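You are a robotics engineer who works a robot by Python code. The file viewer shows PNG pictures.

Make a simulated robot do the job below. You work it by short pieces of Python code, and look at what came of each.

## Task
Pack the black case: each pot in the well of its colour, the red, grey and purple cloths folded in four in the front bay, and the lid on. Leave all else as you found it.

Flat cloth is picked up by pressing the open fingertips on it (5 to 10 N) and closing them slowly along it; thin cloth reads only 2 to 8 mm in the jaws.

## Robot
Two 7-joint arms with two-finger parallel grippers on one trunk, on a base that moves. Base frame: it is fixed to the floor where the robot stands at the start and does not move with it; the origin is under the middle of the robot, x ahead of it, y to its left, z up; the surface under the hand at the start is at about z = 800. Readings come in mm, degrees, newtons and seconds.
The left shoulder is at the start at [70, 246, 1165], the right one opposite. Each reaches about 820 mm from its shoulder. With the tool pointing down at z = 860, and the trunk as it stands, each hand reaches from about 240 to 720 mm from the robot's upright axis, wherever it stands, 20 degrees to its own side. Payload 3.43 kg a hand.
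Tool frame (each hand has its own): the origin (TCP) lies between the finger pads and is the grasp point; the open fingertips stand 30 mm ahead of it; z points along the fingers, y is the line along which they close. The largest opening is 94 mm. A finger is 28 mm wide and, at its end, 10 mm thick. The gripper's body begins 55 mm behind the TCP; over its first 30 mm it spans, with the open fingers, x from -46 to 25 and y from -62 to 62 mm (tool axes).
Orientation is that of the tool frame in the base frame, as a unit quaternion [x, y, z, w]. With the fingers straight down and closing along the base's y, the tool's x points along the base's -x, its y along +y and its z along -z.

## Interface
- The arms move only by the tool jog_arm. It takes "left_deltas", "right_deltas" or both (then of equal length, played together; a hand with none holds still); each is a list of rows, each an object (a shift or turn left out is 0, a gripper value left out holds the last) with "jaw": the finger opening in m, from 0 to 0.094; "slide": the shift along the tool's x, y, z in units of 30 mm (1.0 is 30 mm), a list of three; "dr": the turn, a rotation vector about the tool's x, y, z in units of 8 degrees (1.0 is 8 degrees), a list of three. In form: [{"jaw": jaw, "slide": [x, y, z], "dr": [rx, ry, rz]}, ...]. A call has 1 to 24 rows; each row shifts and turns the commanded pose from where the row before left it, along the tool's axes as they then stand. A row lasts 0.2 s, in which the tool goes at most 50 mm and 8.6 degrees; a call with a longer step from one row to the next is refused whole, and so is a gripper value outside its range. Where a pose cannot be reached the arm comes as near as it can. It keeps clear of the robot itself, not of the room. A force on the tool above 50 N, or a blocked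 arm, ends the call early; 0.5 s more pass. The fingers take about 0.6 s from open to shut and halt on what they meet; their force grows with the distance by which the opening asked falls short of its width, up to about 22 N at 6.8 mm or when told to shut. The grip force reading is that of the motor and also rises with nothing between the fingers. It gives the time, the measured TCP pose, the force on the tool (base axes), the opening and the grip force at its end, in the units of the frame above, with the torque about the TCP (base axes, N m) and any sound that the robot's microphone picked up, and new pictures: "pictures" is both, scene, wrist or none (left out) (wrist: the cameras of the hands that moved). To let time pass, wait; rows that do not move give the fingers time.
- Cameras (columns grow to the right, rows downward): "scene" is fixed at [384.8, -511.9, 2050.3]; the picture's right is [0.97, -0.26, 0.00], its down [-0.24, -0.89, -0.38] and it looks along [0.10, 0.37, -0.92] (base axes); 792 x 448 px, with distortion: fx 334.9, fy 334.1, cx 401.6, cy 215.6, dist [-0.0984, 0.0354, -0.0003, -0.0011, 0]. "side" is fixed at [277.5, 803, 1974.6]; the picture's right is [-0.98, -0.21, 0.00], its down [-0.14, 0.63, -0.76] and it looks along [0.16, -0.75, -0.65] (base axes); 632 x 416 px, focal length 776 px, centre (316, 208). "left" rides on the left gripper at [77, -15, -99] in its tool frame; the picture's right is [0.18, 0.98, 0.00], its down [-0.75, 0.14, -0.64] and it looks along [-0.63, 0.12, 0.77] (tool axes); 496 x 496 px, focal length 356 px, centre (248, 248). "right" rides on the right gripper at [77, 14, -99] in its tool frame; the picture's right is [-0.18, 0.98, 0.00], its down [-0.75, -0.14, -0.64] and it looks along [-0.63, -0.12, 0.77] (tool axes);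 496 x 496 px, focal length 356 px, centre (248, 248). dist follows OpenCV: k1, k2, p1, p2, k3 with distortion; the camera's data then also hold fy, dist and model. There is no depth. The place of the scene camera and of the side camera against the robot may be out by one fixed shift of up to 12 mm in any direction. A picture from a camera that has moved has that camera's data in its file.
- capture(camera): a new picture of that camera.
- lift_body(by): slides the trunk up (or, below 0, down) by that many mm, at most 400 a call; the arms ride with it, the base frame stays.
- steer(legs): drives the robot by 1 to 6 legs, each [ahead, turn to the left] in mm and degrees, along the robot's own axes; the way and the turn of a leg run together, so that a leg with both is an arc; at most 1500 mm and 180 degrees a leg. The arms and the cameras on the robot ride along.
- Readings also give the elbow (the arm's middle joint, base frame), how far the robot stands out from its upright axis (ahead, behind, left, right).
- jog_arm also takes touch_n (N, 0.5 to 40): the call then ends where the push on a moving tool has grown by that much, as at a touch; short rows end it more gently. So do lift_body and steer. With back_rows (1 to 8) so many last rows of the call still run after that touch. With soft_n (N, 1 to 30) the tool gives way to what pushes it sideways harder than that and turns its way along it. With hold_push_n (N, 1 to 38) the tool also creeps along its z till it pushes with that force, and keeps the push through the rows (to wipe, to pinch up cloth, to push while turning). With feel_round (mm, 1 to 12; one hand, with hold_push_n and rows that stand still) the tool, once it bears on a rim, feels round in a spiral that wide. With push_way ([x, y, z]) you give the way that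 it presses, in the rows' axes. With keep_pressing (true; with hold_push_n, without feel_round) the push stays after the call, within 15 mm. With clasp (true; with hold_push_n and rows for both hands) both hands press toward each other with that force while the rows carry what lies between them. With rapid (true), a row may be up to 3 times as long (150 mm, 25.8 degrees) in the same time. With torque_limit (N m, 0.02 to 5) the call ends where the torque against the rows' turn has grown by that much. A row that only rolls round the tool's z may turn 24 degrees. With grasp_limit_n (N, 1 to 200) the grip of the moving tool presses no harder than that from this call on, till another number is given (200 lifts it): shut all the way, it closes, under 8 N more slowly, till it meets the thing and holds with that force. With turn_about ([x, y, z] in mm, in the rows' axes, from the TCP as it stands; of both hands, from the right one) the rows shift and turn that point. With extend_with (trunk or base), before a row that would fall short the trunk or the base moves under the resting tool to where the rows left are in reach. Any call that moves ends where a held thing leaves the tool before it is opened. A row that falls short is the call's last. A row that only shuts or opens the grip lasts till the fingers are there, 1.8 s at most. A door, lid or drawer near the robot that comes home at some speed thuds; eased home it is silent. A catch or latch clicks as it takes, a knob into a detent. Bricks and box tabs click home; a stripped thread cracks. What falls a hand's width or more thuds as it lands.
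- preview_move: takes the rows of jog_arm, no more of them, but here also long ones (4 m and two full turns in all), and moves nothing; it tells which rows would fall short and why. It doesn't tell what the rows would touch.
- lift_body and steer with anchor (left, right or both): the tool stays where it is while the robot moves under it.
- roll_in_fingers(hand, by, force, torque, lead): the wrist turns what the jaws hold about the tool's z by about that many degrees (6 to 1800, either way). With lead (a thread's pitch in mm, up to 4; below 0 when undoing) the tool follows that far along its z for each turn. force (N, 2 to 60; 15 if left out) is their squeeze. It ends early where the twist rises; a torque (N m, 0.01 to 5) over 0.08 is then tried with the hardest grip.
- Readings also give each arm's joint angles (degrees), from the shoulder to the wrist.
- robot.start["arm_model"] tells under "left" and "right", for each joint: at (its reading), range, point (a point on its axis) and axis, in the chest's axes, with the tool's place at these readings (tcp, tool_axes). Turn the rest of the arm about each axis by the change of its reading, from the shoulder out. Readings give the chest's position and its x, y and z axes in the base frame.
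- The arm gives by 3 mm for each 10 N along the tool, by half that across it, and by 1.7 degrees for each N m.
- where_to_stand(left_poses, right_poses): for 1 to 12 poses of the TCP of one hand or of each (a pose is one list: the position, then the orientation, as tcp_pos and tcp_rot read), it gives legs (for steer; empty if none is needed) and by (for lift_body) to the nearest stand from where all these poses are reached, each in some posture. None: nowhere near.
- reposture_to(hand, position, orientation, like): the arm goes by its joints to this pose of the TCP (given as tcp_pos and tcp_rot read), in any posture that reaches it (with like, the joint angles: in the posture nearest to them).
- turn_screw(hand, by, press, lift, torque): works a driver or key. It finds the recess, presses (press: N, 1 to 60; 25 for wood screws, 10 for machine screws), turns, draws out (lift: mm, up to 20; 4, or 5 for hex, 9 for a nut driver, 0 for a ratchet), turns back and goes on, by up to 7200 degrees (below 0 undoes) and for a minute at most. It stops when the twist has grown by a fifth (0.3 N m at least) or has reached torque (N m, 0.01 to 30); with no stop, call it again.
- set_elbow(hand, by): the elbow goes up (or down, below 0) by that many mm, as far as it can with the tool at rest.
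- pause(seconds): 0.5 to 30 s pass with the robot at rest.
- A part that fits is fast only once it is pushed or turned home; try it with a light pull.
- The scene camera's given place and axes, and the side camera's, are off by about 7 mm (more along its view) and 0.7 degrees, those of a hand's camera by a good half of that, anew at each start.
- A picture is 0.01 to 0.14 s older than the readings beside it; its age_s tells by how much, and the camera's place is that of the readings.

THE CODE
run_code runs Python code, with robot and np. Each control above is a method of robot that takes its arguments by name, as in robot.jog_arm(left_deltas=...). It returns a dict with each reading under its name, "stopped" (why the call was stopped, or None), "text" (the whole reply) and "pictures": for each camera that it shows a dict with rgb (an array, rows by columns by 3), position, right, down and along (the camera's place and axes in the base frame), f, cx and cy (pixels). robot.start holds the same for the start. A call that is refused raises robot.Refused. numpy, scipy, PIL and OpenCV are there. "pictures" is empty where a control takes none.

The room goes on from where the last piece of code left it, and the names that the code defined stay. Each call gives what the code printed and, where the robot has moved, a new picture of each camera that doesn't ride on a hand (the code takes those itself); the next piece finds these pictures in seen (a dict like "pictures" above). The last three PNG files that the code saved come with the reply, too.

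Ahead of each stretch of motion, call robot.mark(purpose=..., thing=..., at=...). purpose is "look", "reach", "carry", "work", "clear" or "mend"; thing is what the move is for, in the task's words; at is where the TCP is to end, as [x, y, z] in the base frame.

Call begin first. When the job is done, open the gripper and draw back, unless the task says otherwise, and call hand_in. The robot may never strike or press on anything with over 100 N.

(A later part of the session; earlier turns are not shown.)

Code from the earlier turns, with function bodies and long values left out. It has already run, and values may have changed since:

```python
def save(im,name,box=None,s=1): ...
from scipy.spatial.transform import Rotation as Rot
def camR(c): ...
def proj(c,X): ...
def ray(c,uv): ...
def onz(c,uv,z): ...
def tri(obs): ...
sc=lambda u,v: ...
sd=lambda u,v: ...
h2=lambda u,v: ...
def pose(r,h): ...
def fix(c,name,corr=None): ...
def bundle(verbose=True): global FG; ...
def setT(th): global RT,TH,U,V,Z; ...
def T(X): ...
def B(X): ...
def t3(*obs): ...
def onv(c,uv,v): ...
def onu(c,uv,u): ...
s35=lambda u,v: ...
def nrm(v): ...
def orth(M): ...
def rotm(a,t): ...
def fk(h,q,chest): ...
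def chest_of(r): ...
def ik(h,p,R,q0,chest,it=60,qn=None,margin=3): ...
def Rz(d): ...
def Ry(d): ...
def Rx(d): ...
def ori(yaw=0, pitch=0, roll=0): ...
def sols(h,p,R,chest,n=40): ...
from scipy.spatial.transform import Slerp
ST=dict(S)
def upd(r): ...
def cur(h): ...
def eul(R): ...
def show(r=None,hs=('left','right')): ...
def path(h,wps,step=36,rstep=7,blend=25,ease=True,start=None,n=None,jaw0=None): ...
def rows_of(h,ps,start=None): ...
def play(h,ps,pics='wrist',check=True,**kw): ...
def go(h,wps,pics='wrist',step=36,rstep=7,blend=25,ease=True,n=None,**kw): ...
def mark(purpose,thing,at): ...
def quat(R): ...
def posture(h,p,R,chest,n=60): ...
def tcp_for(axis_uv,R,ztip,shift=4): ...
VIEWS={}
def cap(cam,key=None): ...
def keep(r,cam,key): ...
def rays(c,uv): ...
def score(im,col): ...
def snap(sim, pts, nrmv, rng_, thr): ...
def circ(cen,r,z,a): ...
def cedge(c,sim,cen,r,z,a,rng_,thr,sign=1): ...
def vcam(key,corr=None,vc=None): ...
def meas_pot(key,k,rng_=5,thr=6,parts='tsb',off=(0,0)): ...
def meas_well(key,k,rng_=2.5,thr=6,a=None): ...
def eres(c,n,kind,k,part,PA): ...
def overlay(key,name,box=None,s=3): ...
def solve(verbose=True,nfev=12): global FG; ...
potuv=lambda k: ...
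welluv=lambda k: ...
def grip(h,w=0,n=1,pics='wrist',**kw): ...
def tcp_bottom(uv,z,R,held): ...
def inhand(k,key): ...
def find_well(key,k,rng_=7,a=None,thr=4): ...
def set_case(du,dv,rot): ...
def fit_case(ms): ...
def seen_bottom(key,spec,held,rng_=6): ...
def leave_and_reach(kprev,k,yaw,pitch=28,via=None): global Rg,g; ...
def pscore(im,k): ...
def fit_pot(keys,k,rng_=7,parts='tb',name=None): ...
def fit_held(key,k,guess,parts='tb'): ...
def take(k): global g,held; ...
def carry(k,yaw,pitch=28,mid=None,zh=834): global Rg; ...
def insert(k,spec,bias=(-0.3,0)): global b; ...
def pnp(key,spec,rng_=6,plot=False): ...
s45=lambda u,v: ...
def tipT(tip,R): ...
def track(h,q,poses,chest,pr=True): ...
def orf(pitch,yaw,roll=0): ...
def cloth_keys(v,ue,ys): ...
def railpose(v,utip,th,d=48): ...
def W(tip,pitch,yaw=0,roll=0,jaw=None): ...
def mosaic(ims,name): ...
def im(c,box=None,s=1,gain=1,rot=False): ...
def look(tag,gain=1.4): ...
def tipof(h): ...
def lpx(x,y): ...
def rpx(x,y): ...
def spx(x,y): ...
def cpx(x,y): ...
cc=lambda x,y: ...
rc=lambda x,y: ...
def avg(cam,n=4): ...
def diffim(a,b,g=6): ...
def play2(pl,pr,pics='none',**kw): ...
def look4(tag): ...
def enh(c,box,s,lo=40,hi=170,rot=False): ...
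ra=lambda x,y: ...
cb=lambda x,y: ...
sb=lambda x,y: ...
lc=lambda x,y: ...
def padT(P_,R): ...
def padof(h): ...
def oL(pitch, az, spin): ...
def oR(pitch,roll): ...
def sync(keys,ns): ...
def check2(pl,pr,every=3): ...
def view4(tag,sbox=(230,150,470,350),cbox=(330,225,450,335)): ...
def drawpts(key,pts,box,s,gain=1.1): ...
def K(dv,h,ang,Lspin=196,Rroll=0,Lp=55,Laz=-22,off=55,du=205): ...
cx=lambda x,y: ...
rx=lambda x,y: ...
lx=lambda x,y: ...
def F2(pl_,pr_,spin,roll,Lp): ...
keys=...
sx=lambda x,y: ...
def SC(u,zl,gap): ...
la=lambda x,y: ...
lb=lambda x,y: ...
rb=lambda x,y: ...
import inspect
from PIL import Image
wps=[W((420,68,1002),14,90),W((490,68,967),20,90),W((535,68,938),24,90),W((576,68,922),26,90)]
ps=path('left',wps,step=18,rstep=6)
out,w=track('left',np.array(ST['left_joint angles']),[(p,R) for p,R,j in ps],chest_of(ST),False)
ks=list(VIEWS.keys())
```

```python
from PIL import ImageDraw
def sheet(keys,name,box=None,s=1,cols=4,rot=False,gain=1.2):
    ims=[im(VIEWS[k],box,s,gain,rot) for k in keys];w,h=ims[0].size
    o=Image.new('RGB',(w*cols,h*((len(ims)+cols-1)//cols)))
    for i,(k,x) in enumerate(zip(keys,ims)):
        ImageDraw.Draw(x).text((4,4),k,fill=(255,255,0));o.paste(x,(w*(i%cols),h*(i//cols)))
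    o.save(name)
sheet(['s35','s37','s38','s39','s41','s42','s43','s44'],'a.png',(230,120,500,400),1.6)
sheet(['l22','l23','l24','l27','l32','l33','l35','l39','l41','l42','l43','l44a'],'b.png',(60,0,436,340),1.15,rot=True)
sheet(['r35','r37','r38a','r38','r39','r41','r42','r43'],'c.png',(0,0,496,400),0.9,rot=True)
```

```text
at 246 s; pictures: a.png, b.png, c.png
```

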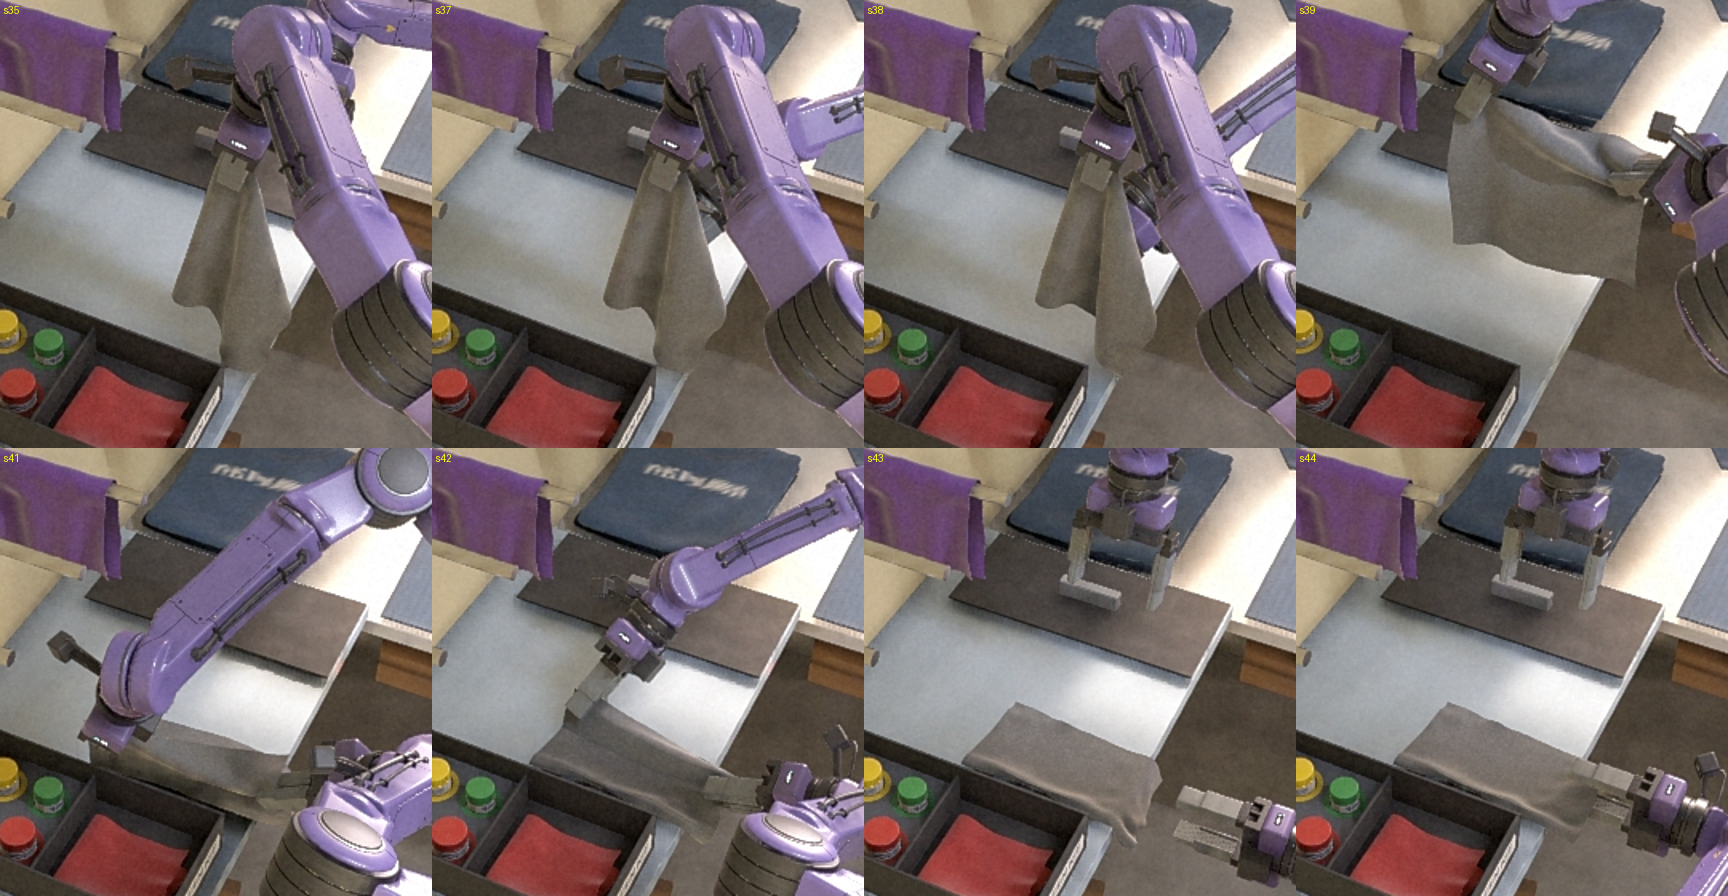

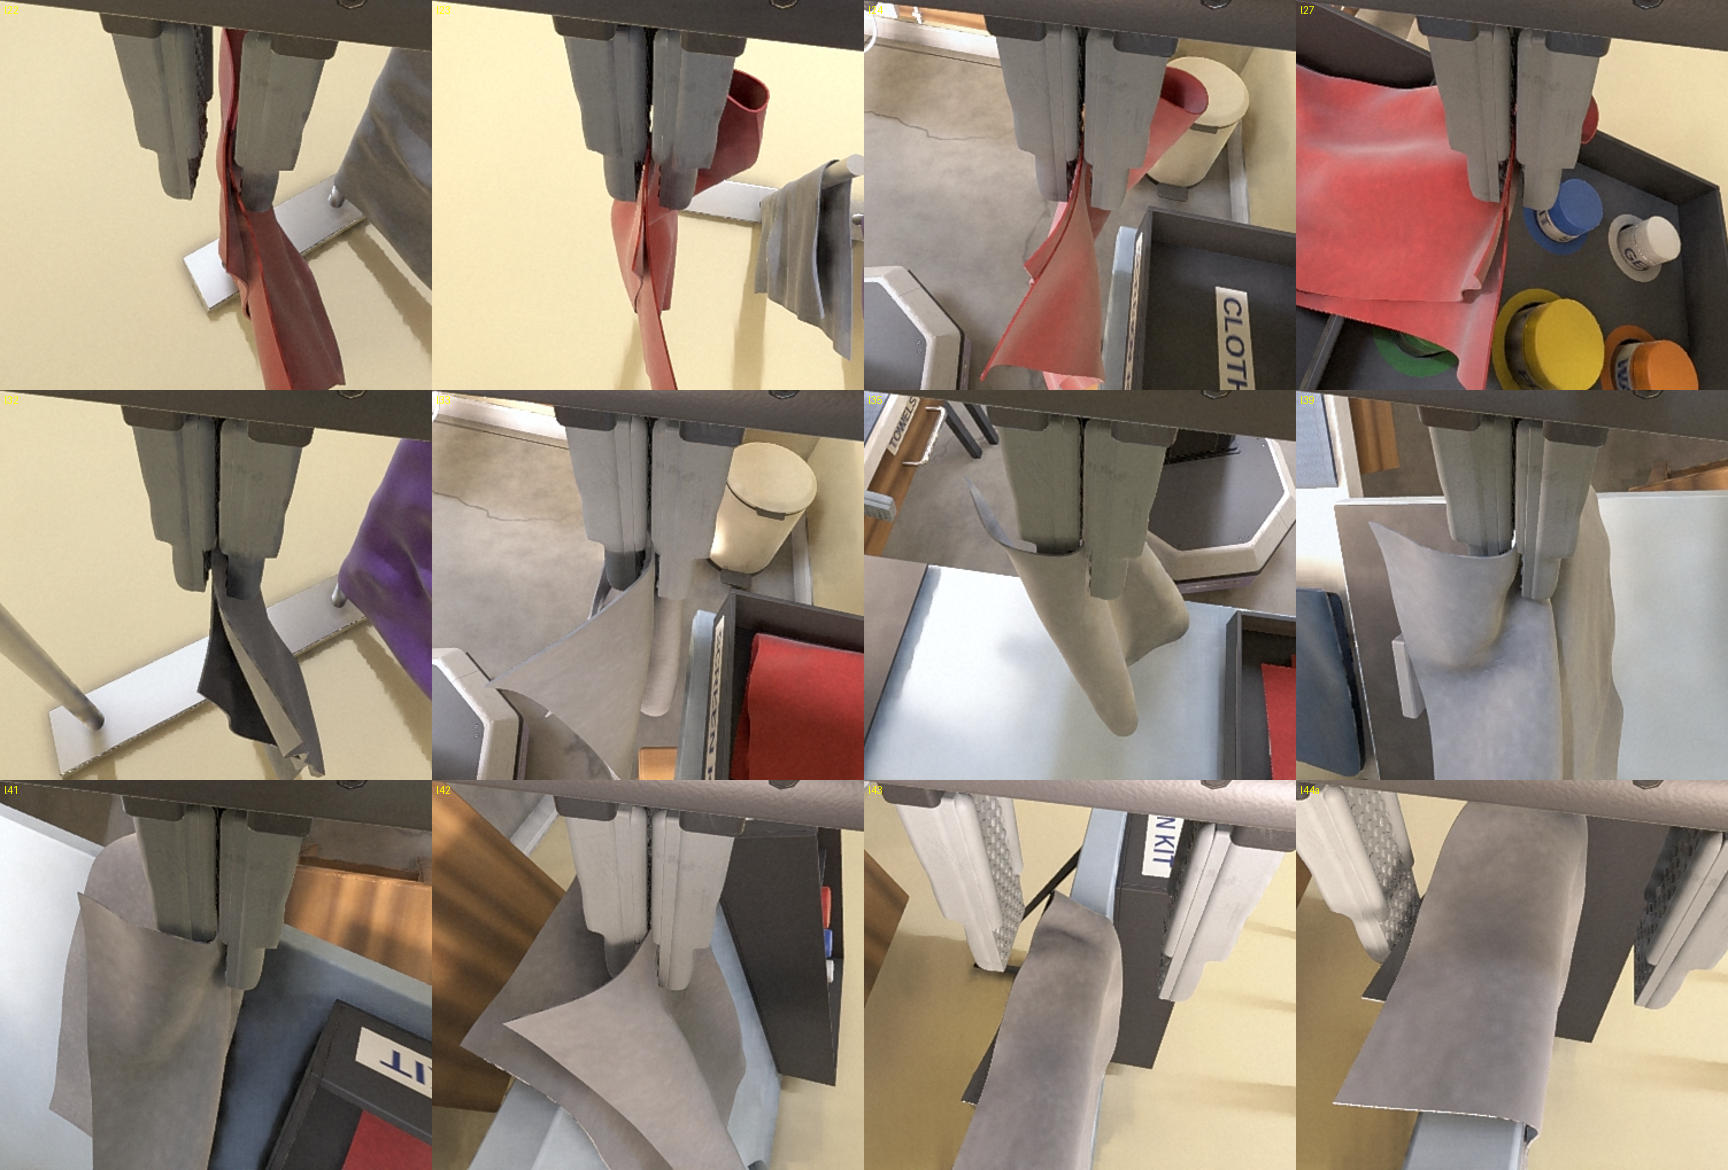

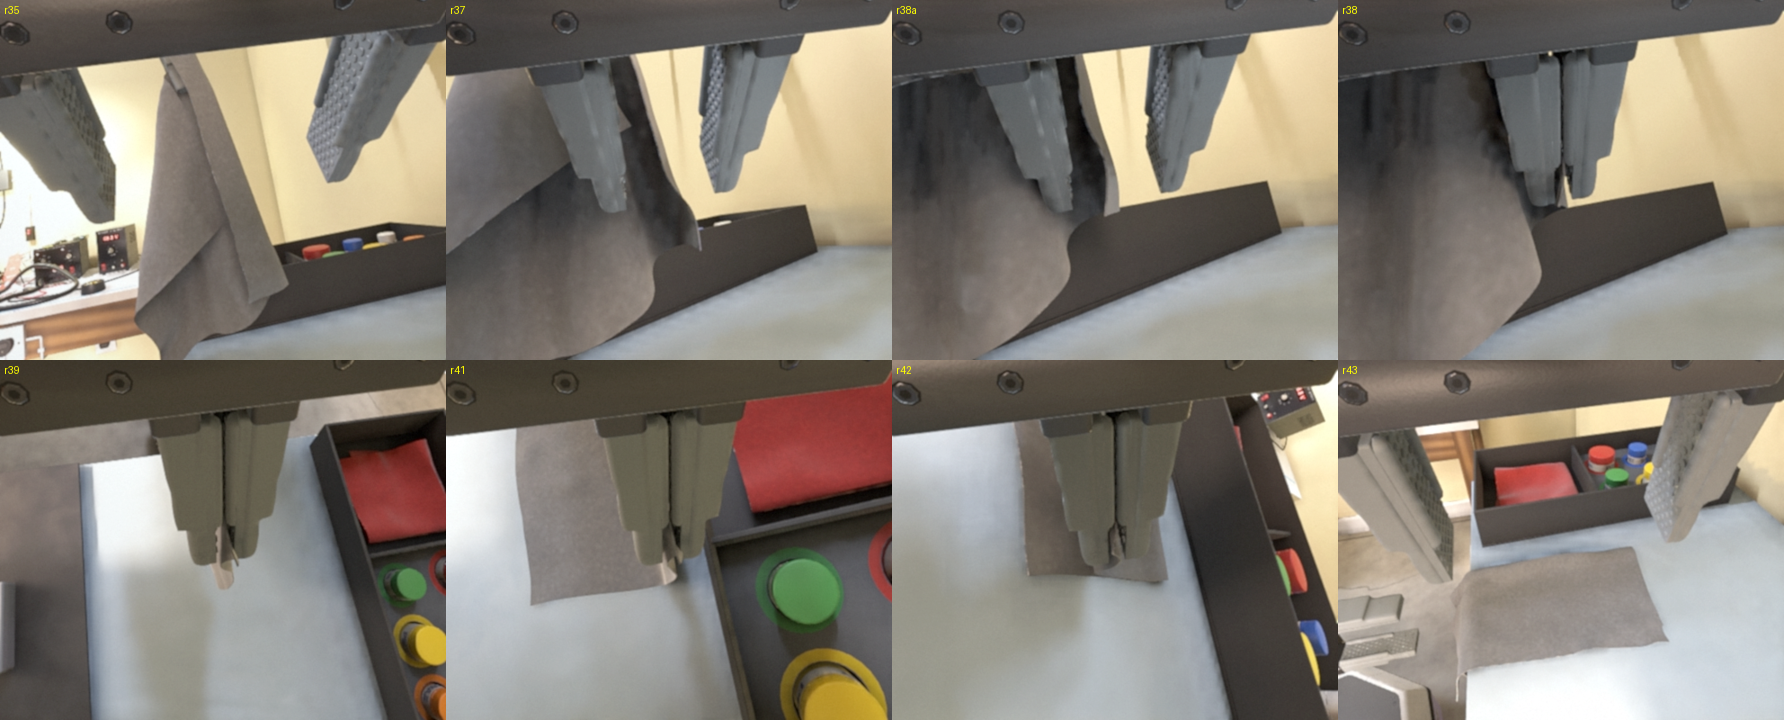

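```python
def vp(k): p,R=VIEWS[k]['tool'];return T(p),R
pl35,Rl35=vp('l35');pr35,Rr35=vp('r35')
print(pl35,T(Rl35[:,0]),T(Rl35[:,1]),T(Rl35[:,2]))
for k in ['r35','r37','r38','l39','r39','l41','r41','l42','r42']:
    p,R=vp(k);print(k,p,'pad',p+10*T(R[:,2]),'x',T(R[:,0]).round(2),'y',T(R[:,1]).round(2),'z',T(R[:,2]).round(2))
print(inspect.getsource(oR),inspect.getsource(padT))
print(keys if len(str(keys))<3000 else None)
wl=[W((520,68,985),26,90),W((465,66,1058),24,90),W((425,55,1125),20,90),W((405,-15,1135),14,130),(pl35,Rl35,None)]
pl=path('left',wl,step=26,rstep=7)
pr=path('right',[(pr35,Rr35,94)],n=len(pl))
check2(pl,pr)
```

```text
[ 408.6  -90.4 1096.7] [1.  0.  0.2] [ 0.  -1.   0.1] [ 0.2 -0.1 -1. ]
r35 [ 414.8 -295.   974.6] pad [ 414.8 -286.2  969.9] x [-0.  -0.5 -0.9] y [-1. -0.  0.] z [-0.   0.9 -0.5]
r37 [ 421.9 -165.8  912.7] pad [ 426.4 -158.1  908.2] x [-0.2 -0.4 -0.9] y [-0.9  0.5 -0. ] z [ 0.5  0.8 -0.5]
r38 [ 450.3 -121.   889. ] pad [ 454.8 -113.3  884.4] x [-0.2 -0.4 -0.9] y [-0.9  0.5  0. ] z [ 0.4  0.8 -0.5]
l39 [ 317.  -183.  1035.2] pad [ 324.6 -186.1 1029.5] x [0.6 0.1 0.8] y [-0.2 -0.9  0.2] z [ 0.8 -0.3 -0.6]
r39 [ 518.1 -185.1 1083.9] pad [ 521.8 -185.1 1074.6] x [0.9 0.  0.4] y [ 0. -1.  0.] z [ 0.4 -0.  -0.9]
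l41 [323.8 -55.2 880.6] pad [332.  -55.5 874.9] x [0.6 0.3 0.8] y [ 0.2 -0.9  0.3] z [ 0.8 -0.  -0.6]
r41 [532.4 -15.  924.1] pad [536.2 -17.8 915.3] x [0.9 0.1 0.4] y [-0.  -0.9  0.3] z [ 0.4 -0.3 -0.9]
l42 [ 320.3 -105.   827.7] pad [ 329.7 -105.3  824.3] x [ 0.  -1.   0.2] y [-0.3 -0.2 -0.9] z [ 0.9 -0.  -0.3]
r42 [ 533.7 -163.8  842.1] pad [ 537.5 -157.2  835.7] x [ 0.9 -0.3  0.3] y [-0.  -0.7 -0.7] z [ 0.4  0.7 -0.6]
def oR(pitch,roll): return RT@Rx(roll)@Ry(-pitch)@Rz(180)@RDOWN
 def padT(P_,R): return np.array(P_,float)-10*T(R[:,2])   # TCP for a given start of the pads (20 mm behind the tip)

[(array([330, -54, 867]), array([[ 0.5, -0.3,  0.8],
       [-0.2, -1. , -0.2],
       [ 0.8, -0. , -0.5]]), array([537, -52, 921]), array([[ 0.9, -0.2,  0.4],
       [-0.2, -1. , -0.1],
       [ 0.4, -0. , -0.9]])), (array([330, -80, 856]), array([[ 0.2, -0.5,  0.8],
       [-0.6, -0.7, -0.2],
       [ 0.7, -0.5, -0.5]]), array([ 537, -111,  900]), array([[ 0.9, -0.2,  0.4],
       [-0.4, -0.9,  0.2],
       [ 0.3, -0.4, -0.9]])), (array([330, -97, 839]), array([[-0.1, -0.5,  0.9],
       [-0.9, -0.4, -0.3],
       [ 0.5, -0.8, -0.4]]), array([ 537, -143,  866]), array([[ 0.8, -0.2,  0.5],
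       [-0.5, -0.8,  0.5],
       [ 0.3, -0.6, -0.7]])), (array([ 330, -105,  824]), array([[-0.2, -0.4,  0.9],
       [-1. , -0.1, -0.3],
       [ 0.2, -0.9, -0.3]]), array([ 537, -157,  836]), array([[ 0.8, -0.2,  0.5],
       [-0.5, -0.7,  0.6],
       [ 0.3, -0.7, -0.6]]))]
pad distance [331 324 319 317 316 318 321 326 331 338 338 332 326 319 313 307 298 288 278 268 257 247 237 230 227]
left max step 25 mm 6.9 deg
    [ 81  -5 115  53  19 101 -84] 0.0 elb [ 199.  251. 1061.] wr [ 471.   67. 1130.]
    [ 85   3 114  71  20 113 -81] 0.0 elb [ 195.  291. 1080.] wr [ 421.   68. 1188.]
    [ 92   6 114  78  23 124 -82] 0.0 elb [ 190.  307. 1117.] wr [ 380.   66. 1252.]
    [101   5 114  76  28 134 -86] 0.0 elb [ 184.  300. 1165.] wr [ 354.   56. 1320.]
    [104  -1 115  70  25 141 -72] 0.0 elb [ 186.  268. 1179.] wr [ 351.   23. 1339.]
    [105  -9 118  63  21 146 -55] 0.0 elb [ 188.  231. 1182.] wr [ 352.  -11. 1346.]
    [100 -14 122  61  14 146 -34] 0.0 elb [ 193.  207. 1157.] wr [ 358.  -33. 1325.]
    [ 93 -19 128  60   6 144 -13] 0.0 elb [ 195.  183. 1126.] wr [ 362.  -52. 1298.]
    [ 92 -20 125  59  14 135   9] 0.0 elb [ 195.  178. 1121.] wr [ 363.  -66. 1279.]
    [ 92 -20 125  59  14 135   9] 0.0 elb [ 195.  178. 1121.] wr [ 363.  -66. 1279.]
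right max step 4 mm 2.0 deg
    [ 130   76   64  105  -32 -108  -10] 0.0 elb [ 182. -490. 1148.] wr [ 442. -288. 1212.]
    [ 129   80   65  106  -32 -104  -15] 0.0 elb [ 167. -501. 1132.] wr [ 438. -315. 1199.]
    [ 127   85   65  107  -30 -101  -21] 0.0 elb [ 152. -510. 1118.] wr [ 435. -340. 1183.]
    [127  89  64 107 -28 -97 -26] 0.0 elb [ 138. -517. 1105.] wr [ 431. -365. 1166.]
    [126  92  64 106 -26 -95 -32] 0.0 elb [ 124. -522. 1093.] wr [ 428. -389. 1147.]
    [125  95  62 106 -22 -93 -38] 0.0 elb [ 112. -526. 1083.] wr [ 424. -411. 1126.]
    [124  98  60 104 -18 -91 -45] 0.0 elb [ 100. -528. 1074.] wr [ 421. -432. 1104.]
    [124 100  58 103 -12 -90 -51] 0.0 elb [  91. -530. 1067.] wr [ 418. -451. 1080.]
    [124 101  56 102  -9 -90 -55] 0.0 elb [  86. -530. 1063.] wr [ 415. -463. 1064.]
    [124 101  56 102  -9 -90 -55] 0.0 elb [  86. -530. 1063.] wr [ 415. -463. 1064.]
at 246 s; pictures: none, as the robot has not moved
```

```python
p0,R0=cur('right');Rm=Slerp([0,1],Rot.from_matrix([R0,Rr35]))(0.35).as_matrix()
pr=path('right',[((415,-255,1005),Rm,94),(pr35,Rr35,94)],n=len(pl),step=8)
mark('mend','grey cloth',pl35)
r=play2(pl[:24] if len(pl)<=24 else pl,pr)
show(r)
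look4('h1')
mosaic([im(VIEWS['lh1'],(0,0,496,400),1.6,1.1,True),im(VIEWS['rh1'],(0,0,496,400),1.8,1.1,True)],'a.png')
mosaic([im(VIEWS['sh1'],(230,120,500,416),3,1.1),im(VIEWS['ch1'],(320,180,460,310),6,1.1)],'b.png')
```

```text
t 252.2 stopped: None {}
left tcp [ 407.4  -89.8 1096.8] z [0.24, -0.14, -0.96] y [0.0, -0.99, 0.14] gap 6.5 gf 3.8 F [0.  0.3 0.3] q [94.4, -17.5, 120.2, 60.8, 23.1, 129.8, 13.6] elb [ 196.   189.7 1132. ] chest z 1096.7
right tcp [ 413.6 -295.7  975.3] z [-0.0, 0.88, -0.47] y [-1.0, 0.0, 0.01] gap 92.6 gf 0.2 F [-1.1 -1.2 -1.7] q [126.6, 102.2, 54.1, 102.2, -9.8, -91.0, -53.2] elb [  84.4 -529.7 1060. ] chest z 1096.7
at 253 s; pictures: scene, side, a.png, b.png
```

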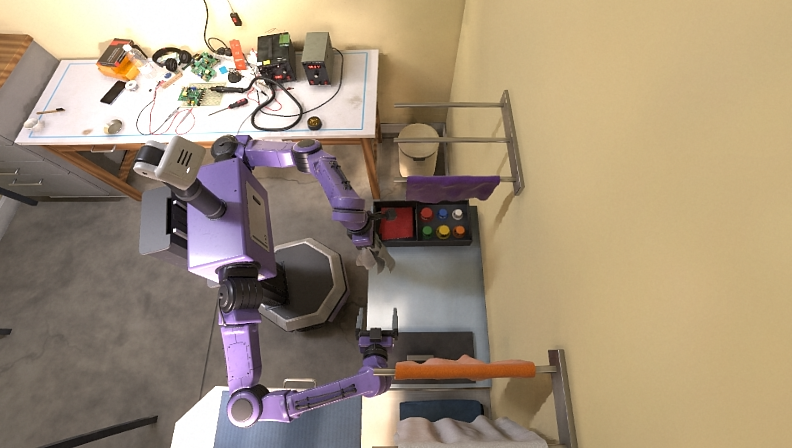

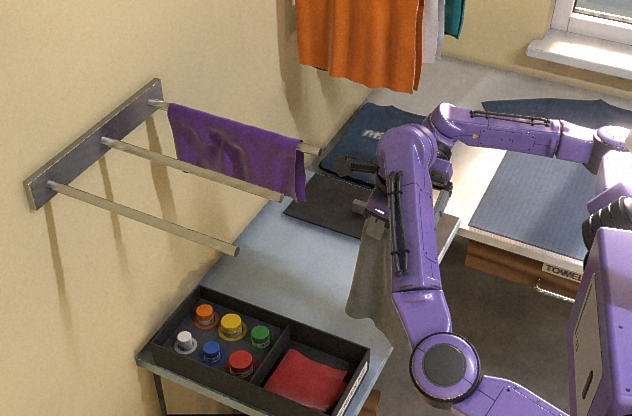

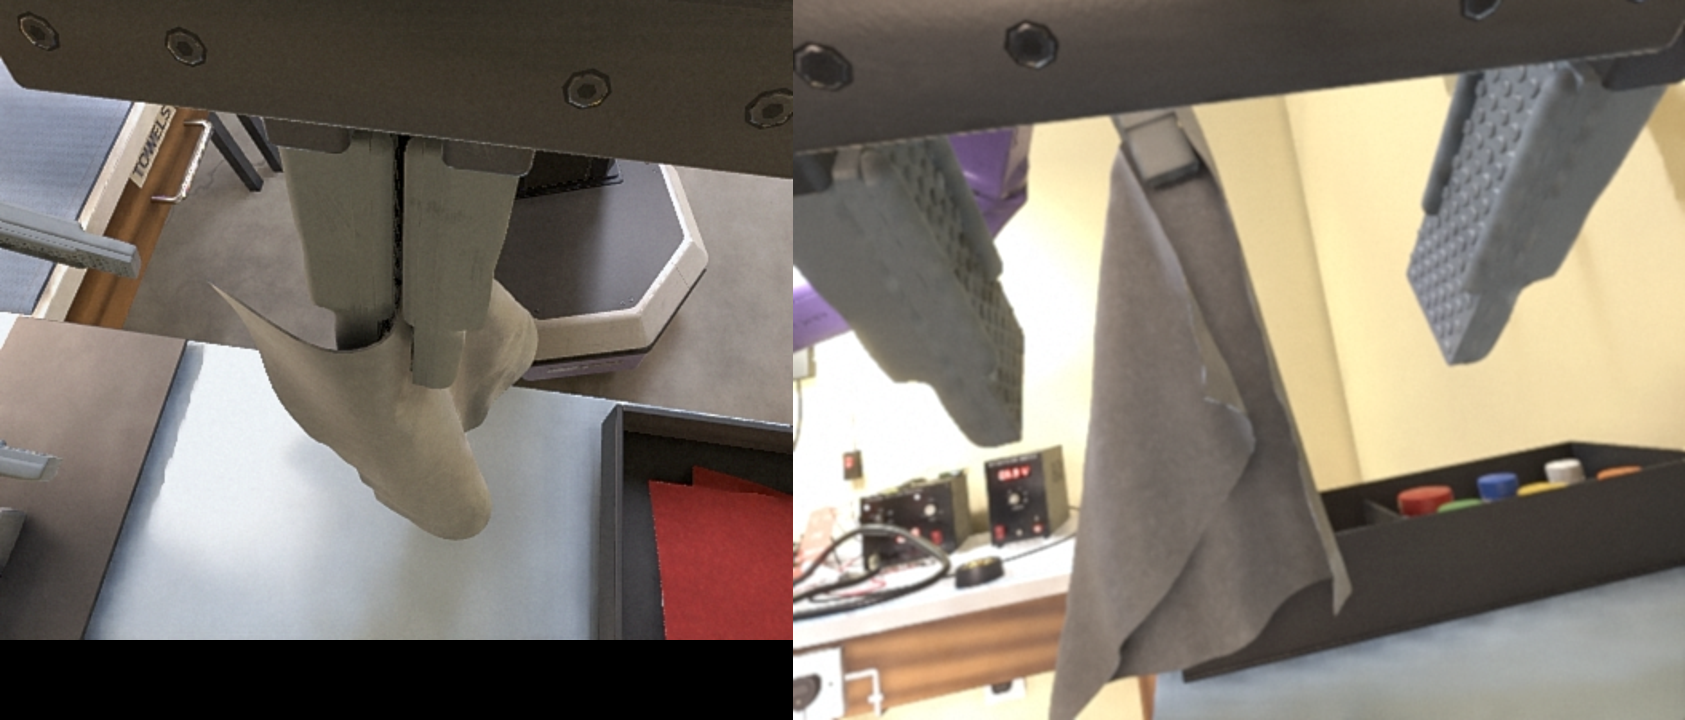

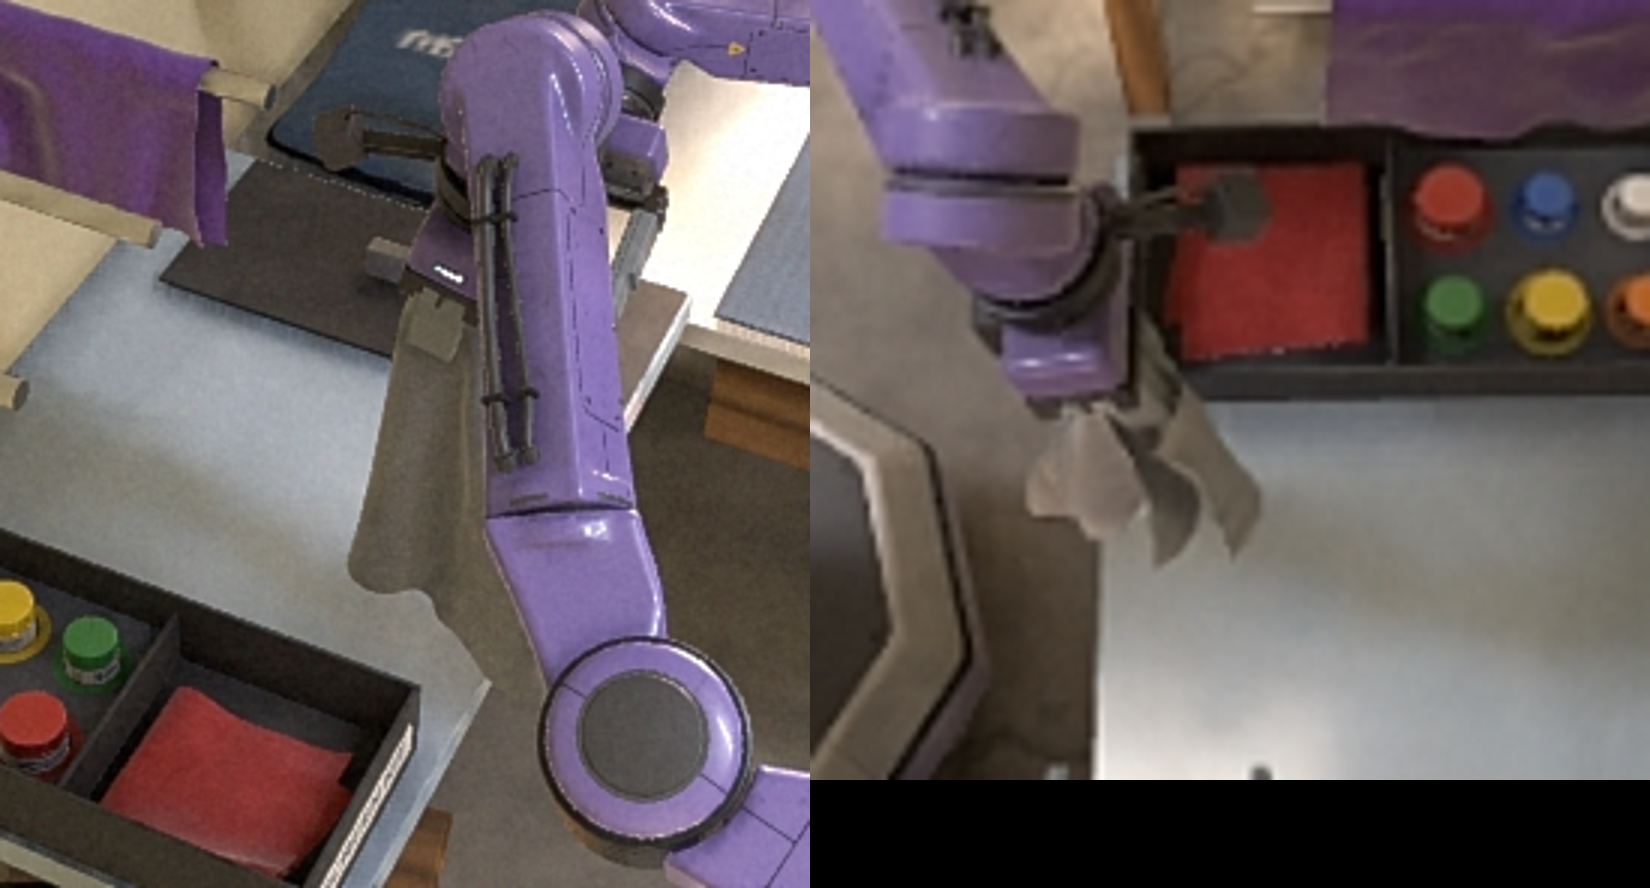

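```python
look4('h2')
mosaic([im(VIEWS['rh2'],(130,0,400,400),3,1.1,True),im(VIEWS['ch2'],(350,220,410,285),14,1.2)],'a.png')
mosaic([im(VIEWS['r37'],(0,0,496,400),1.7,1.2,True),im(VIEWS['r38a'],(0,0,496,400),1.7,1.2,True)],'b.png')
```

```text
at 257 s; pictures: a.png, b.png
```

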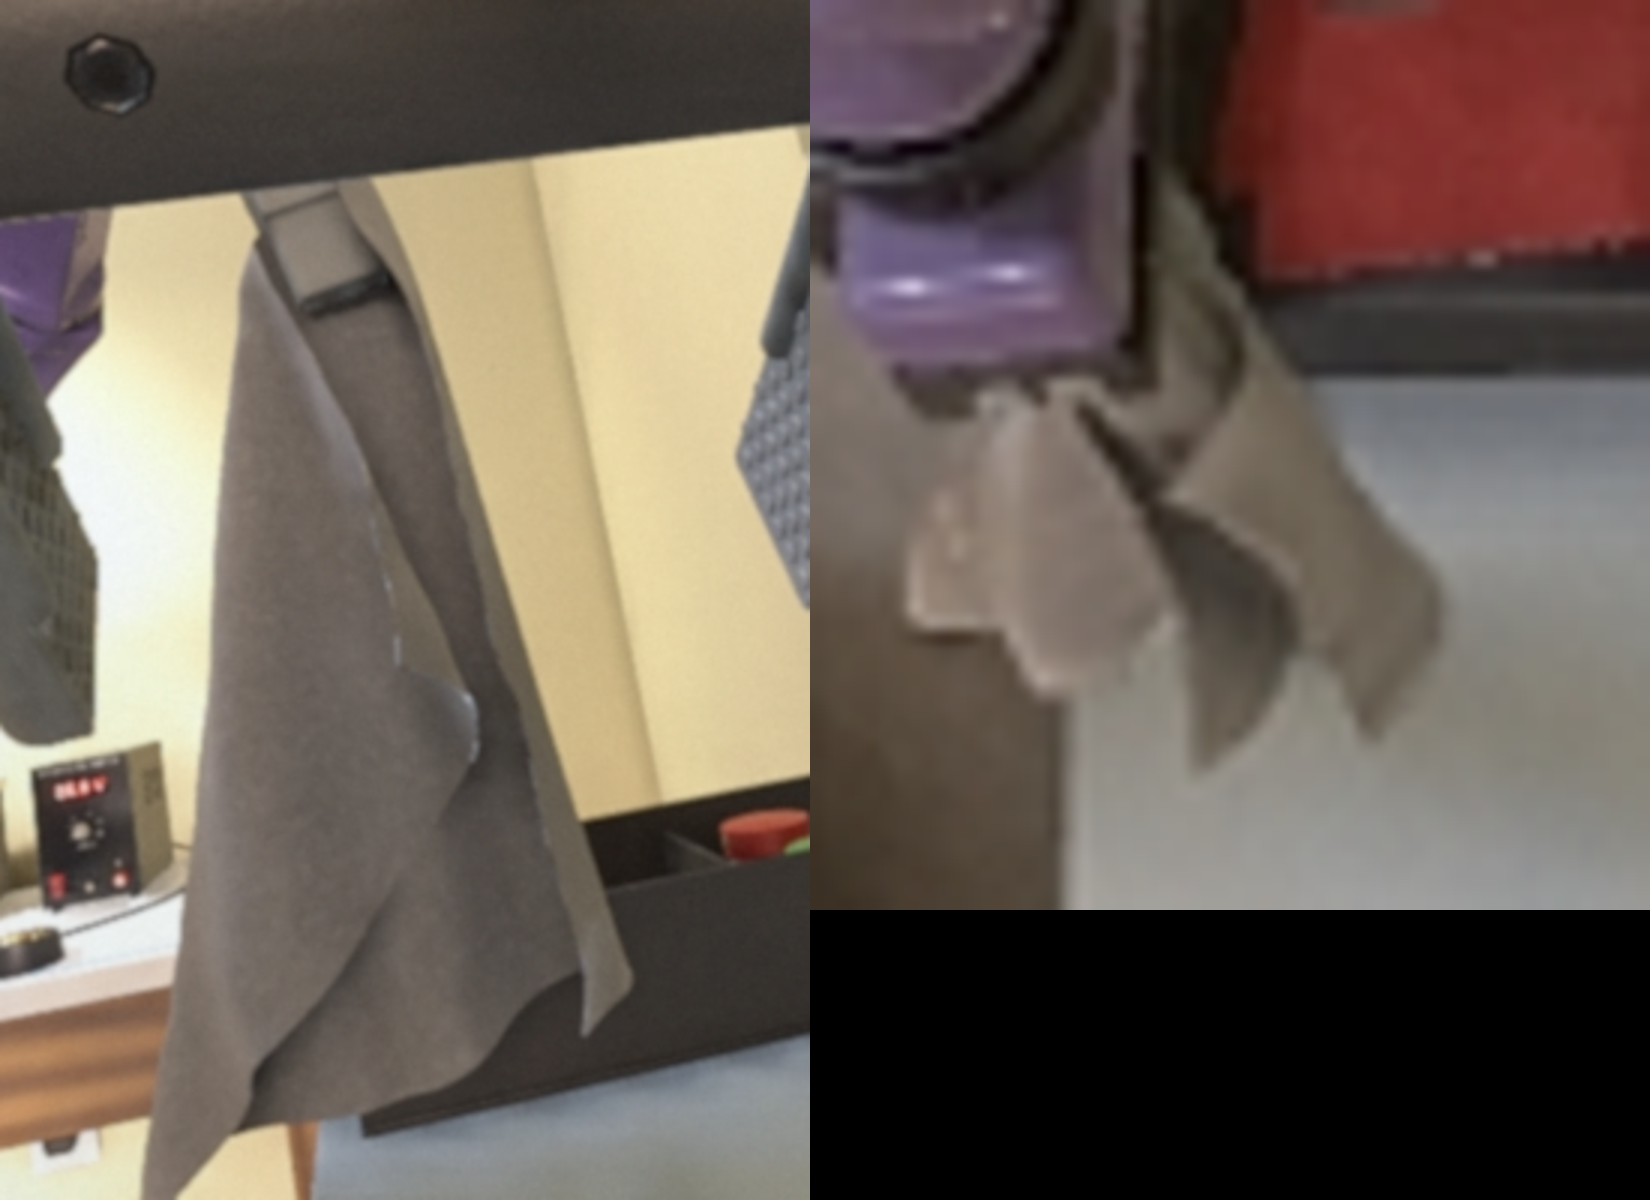

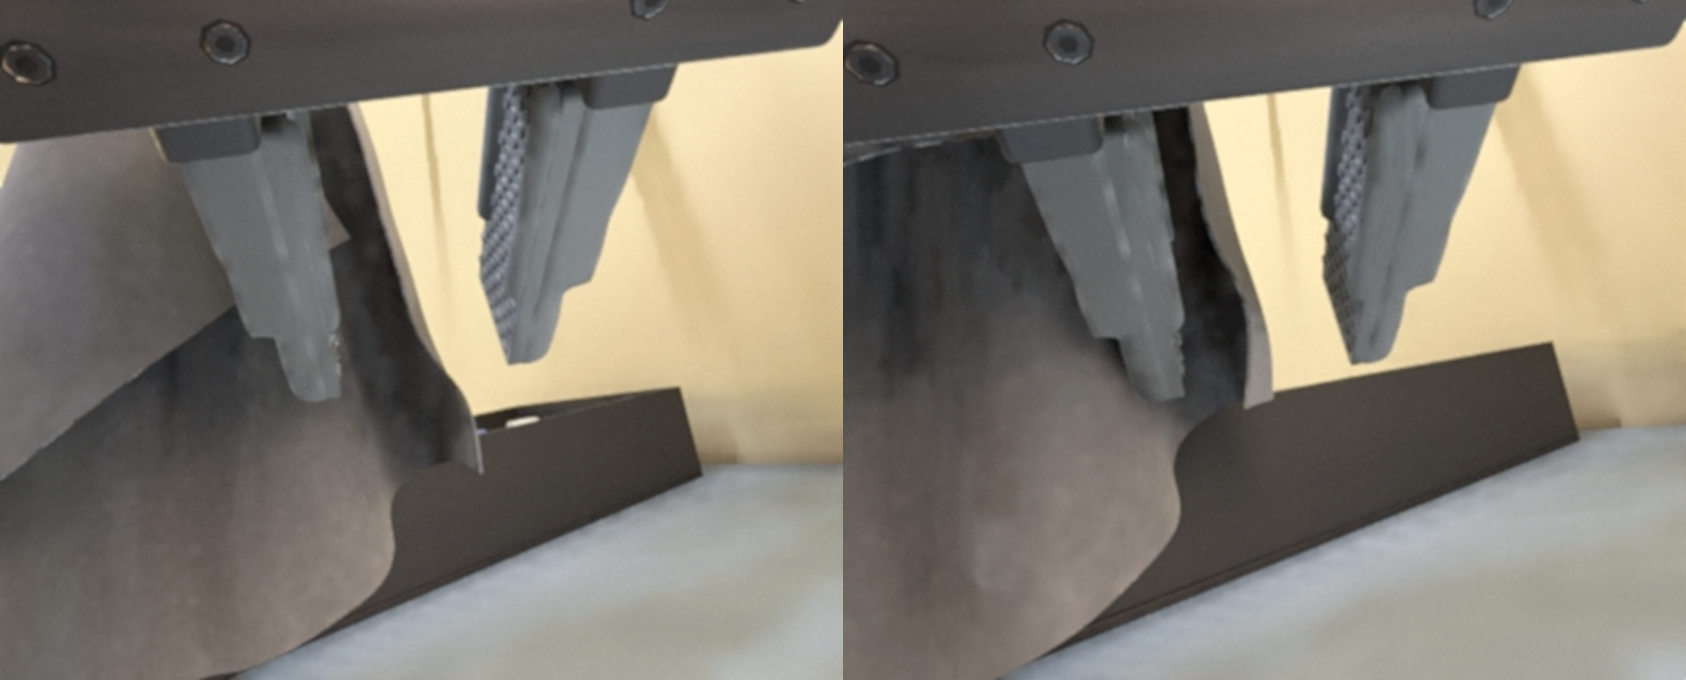

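```python
rc=vcam('rh2');cc=vcam('ch2');lc=vcam('lh2')
rx=lambda x,y:(400-x/3-.5,400-y/3-.5)
cx=lambda x,y:(350+(x-810)/14-.5,220+y/14-.5)
D=t3((rc,rx(585,1037)),(cc,cx(1372,742)));Bc=t3((rc,rx(398,668)),(cc,cx(1203,772)));Hm=t3((rc,rx(633,985)),(cc,cx(1440,590)))
A=t3((lc,(496-210/1.6,400-283/1.6)),(cc,cx(1172,495)))
print('D',D,'B',Bc,'hem',Hm,'A',A)
print('edge pt',t3((rc,rx(548,850)),(cc,cx(1320,640))))
p38,R38=vp('r38');p37,R37=vp('r37')
for nm,X in [('D',D[0]),('hem',Hm[0]),('B',Bc[0]),('A',A[0])]:
    print(nm,'in r38 tool frame',R38.T@B(X-p38))
print(np.linalg.norm(D[0]-A[0]),np.linalg.norm(D[0]-padof('left')))
```

```text
D (array([ 442.7, -124.9,  852.5]), [array([ 0.3, -0. ]), array([0.1, 0. ])]) B (array([ 409.2, -154.1,  951.5]), [array([ 1.7, -0.1]), array([0.4, 0. ])]) hem (array([462.4, -85.2, 850.3]), [array([ 3.4, -0.2]), array([0.8, 0.2])]) A (array([ 415.5, -130.5, 1102.9]), [array([-3.1,  6.1]), array([0.8, 0.2])])
edge pt (array([ 438. , -110.2,  896.6]), [array([ 7.9, -0.6]), array([1.9, 0.3])])
D in r38 tool frame [35.8  4.5 10.3]
hem in r38 tool frame [17.6  7.3 50.6]
B in r38 tool frame [-33.   19.2 -72.3]
A in r38 tool frame [-178.5   26.2 -120.4]
251.86928234000132 239.34154443725754
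at 257 s; pictures: none, as the robot has not moved
```

```python
tgR=np.array([455,-107,868.]);zt=T(R38[:,2])
mark('mend','grey cloth',tgR)
Rm=Slerp([0,1],Rot.from_matrix([cur('right')[1],R38]))(0.8).as_matrix()
r=go('right',[(tgR-125*zt+np.array([8,0,-6]),Rm,55),(tgR-48*zt,R38,44)],'none',step=28)
show(r,['right'])
look4('h3')
mosaic([im(VIEWS['rh3'],(0,0,496,400),2,1.2,True),im(VIEWS['ch3'],(350,220,420,300),10,1.2)],'a.png')
```

```text
t 259.1 stopped: None {}
right tcp [ 433.4 -142.9  890.1] z [0.44, 0.77, -0.46] y [-0.87, 0.5, 0.01] gap 43.7 gf 0.0 F [ 0.  -0.1  0.2] q [116.6, 90.2, 41.5, 125.4, -61.7, -14.4, -37.0] elb [ 130.4 -519.9 1085. ] chest z 1096.7
at 260 s; pictures: scene, side, a.png
```

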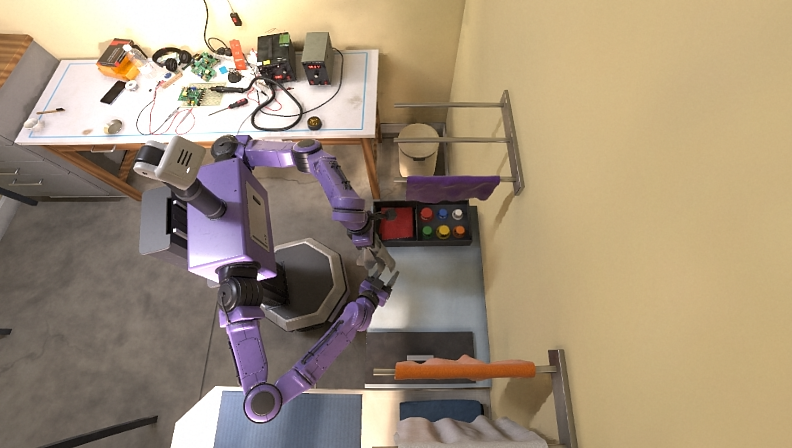

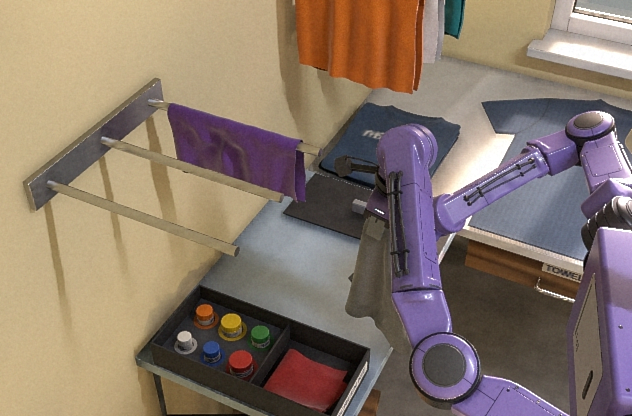

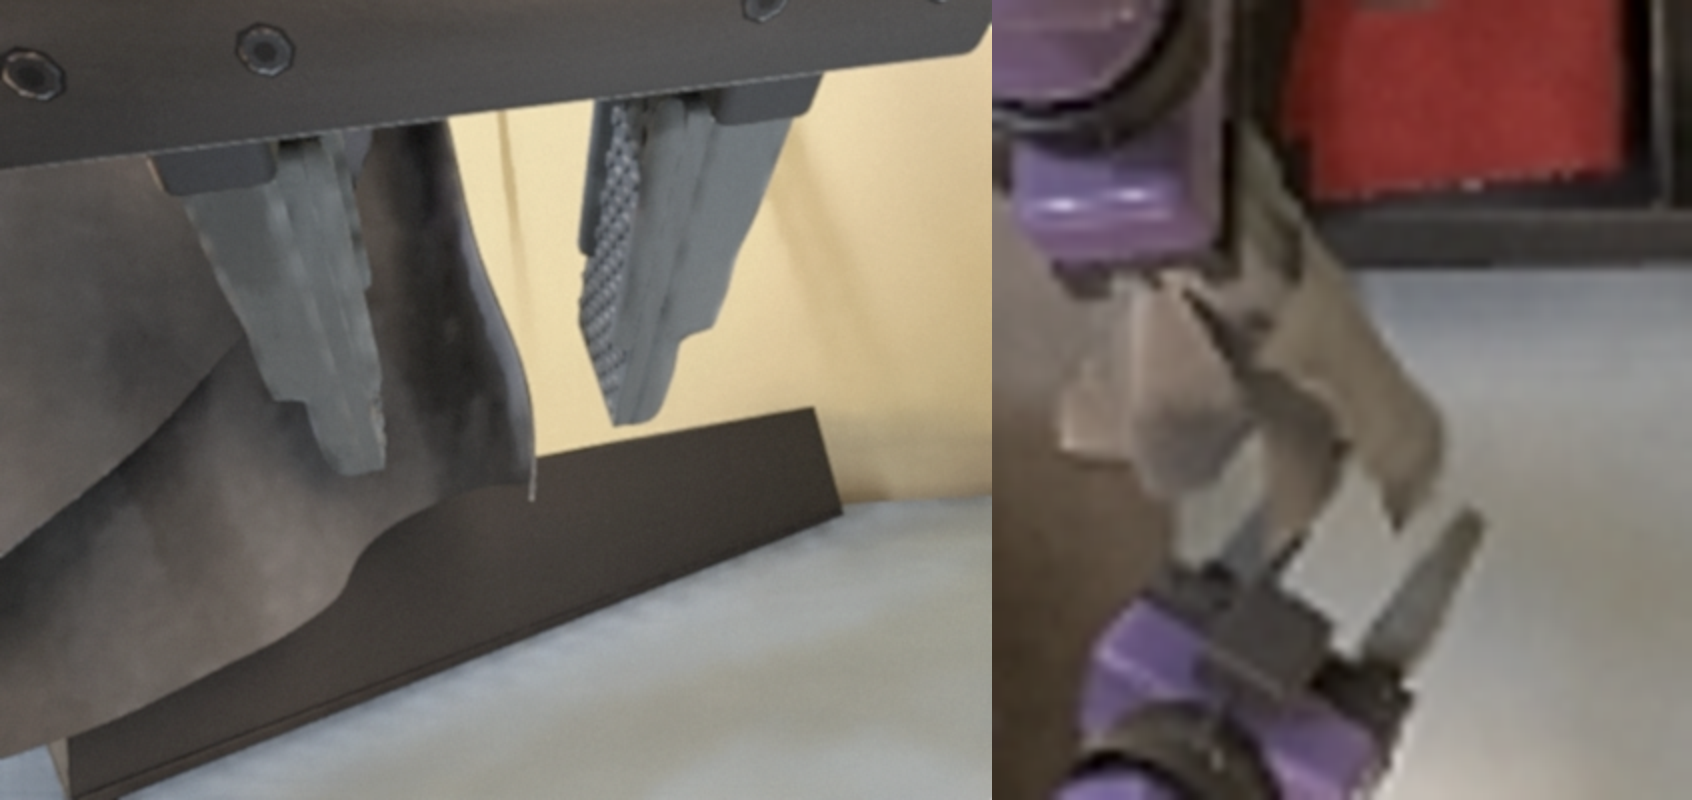

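```python
r=go('right',[(tgR+2*zt,R38,34)],'none',step=18)
cap('right','rh4a')
r=grip('right',0,1,'none',grasp_limit_n=200)
show(r,['right'])
look4('h4')
mosaic([im(VIEWS['rh4a'],(80,0,420,330),2.2,1.3,True),im(VIEWS['rh4'],(80,0,420,330),2.2,1.3,True)],'a.png')
```

```text
t 265.6 stopped: None {}
right tcp [ 457.  -105.8  866.7] z [0.44, 0.77, -0.45] y [-0.87, 0.5, 0.0] gap 6.2 gf 22.4 F [-0.2 -0.3  0.3] q [105.6, 76.6, 47.7, 119.2, -53.8, -2.9, -46.2] elb [ 189.1 -491.4 1101. ] chest z 1096.7
at 266 s; pictures: scene, side, a.png
```

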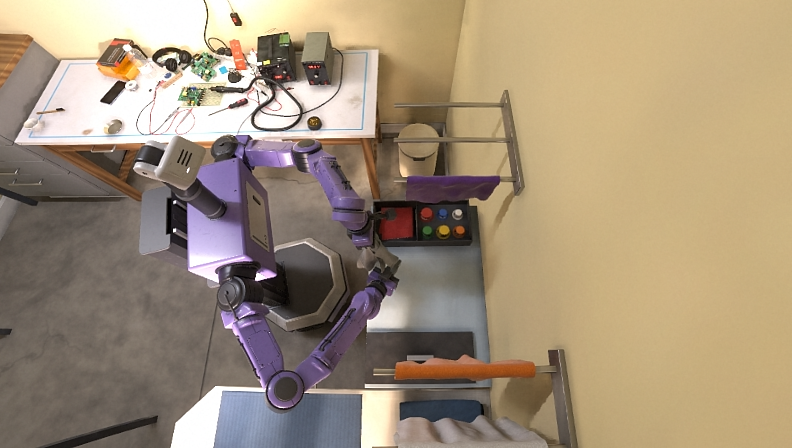

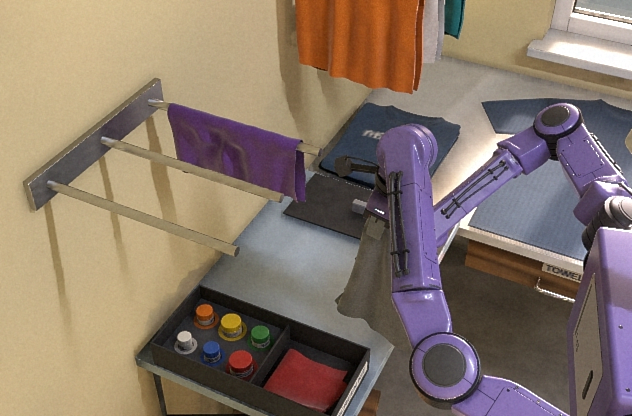

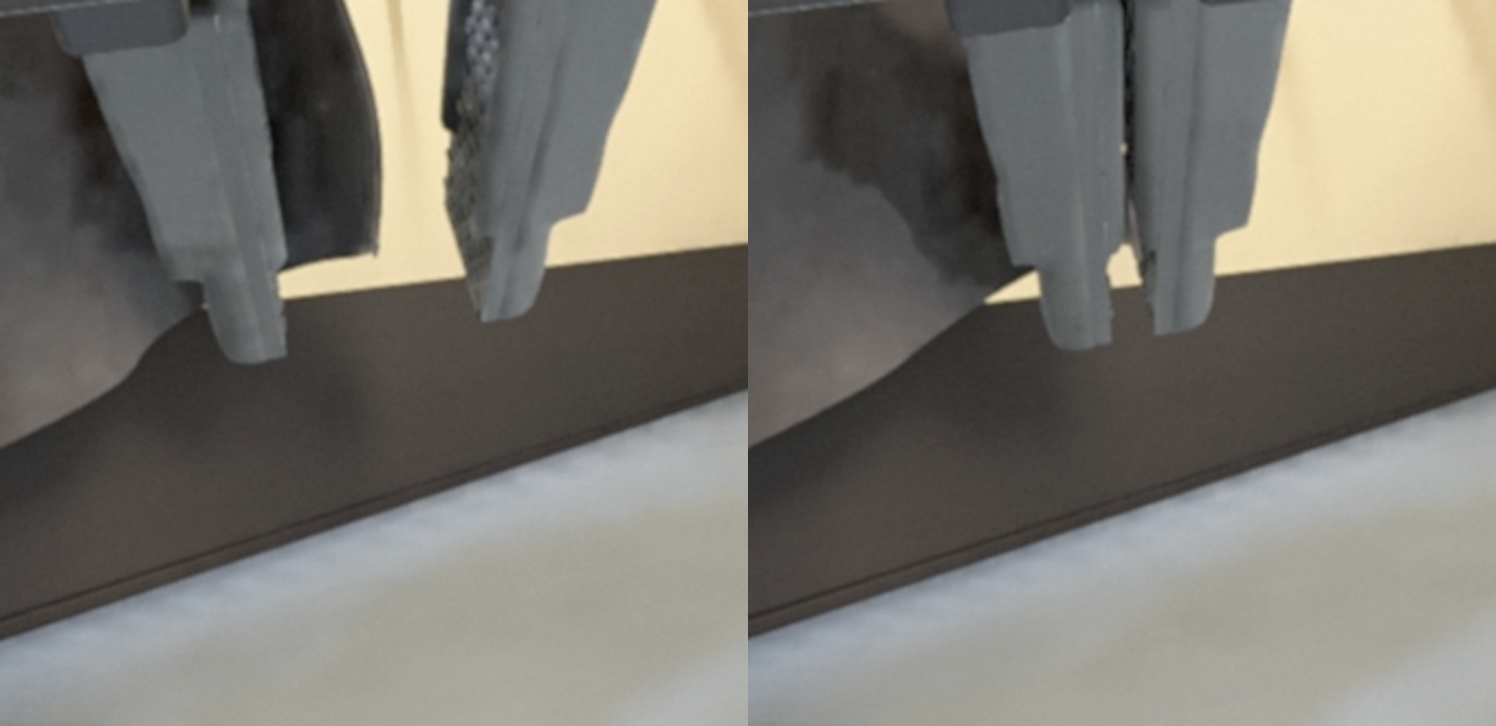

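```python
look4('h5')
mosaic([im(VIEWS['rh5'],(170,60,330,330),4,1.6,True),im(VIEWS['r38'],(170,60,330,330),4,1.6,True)],'a.png')
mosaic([im(VIEWS['lh5'],(100,0,496,330),2.4,1.3,True),im(VIEWS['ch5'],(350,230,420,300),11,1.2)],'b.png')
rr=robot.capture(camera='right');print(rr['text'][:1500])
```

```text
taken
at 271 s; pictures: a.png, b.png
```

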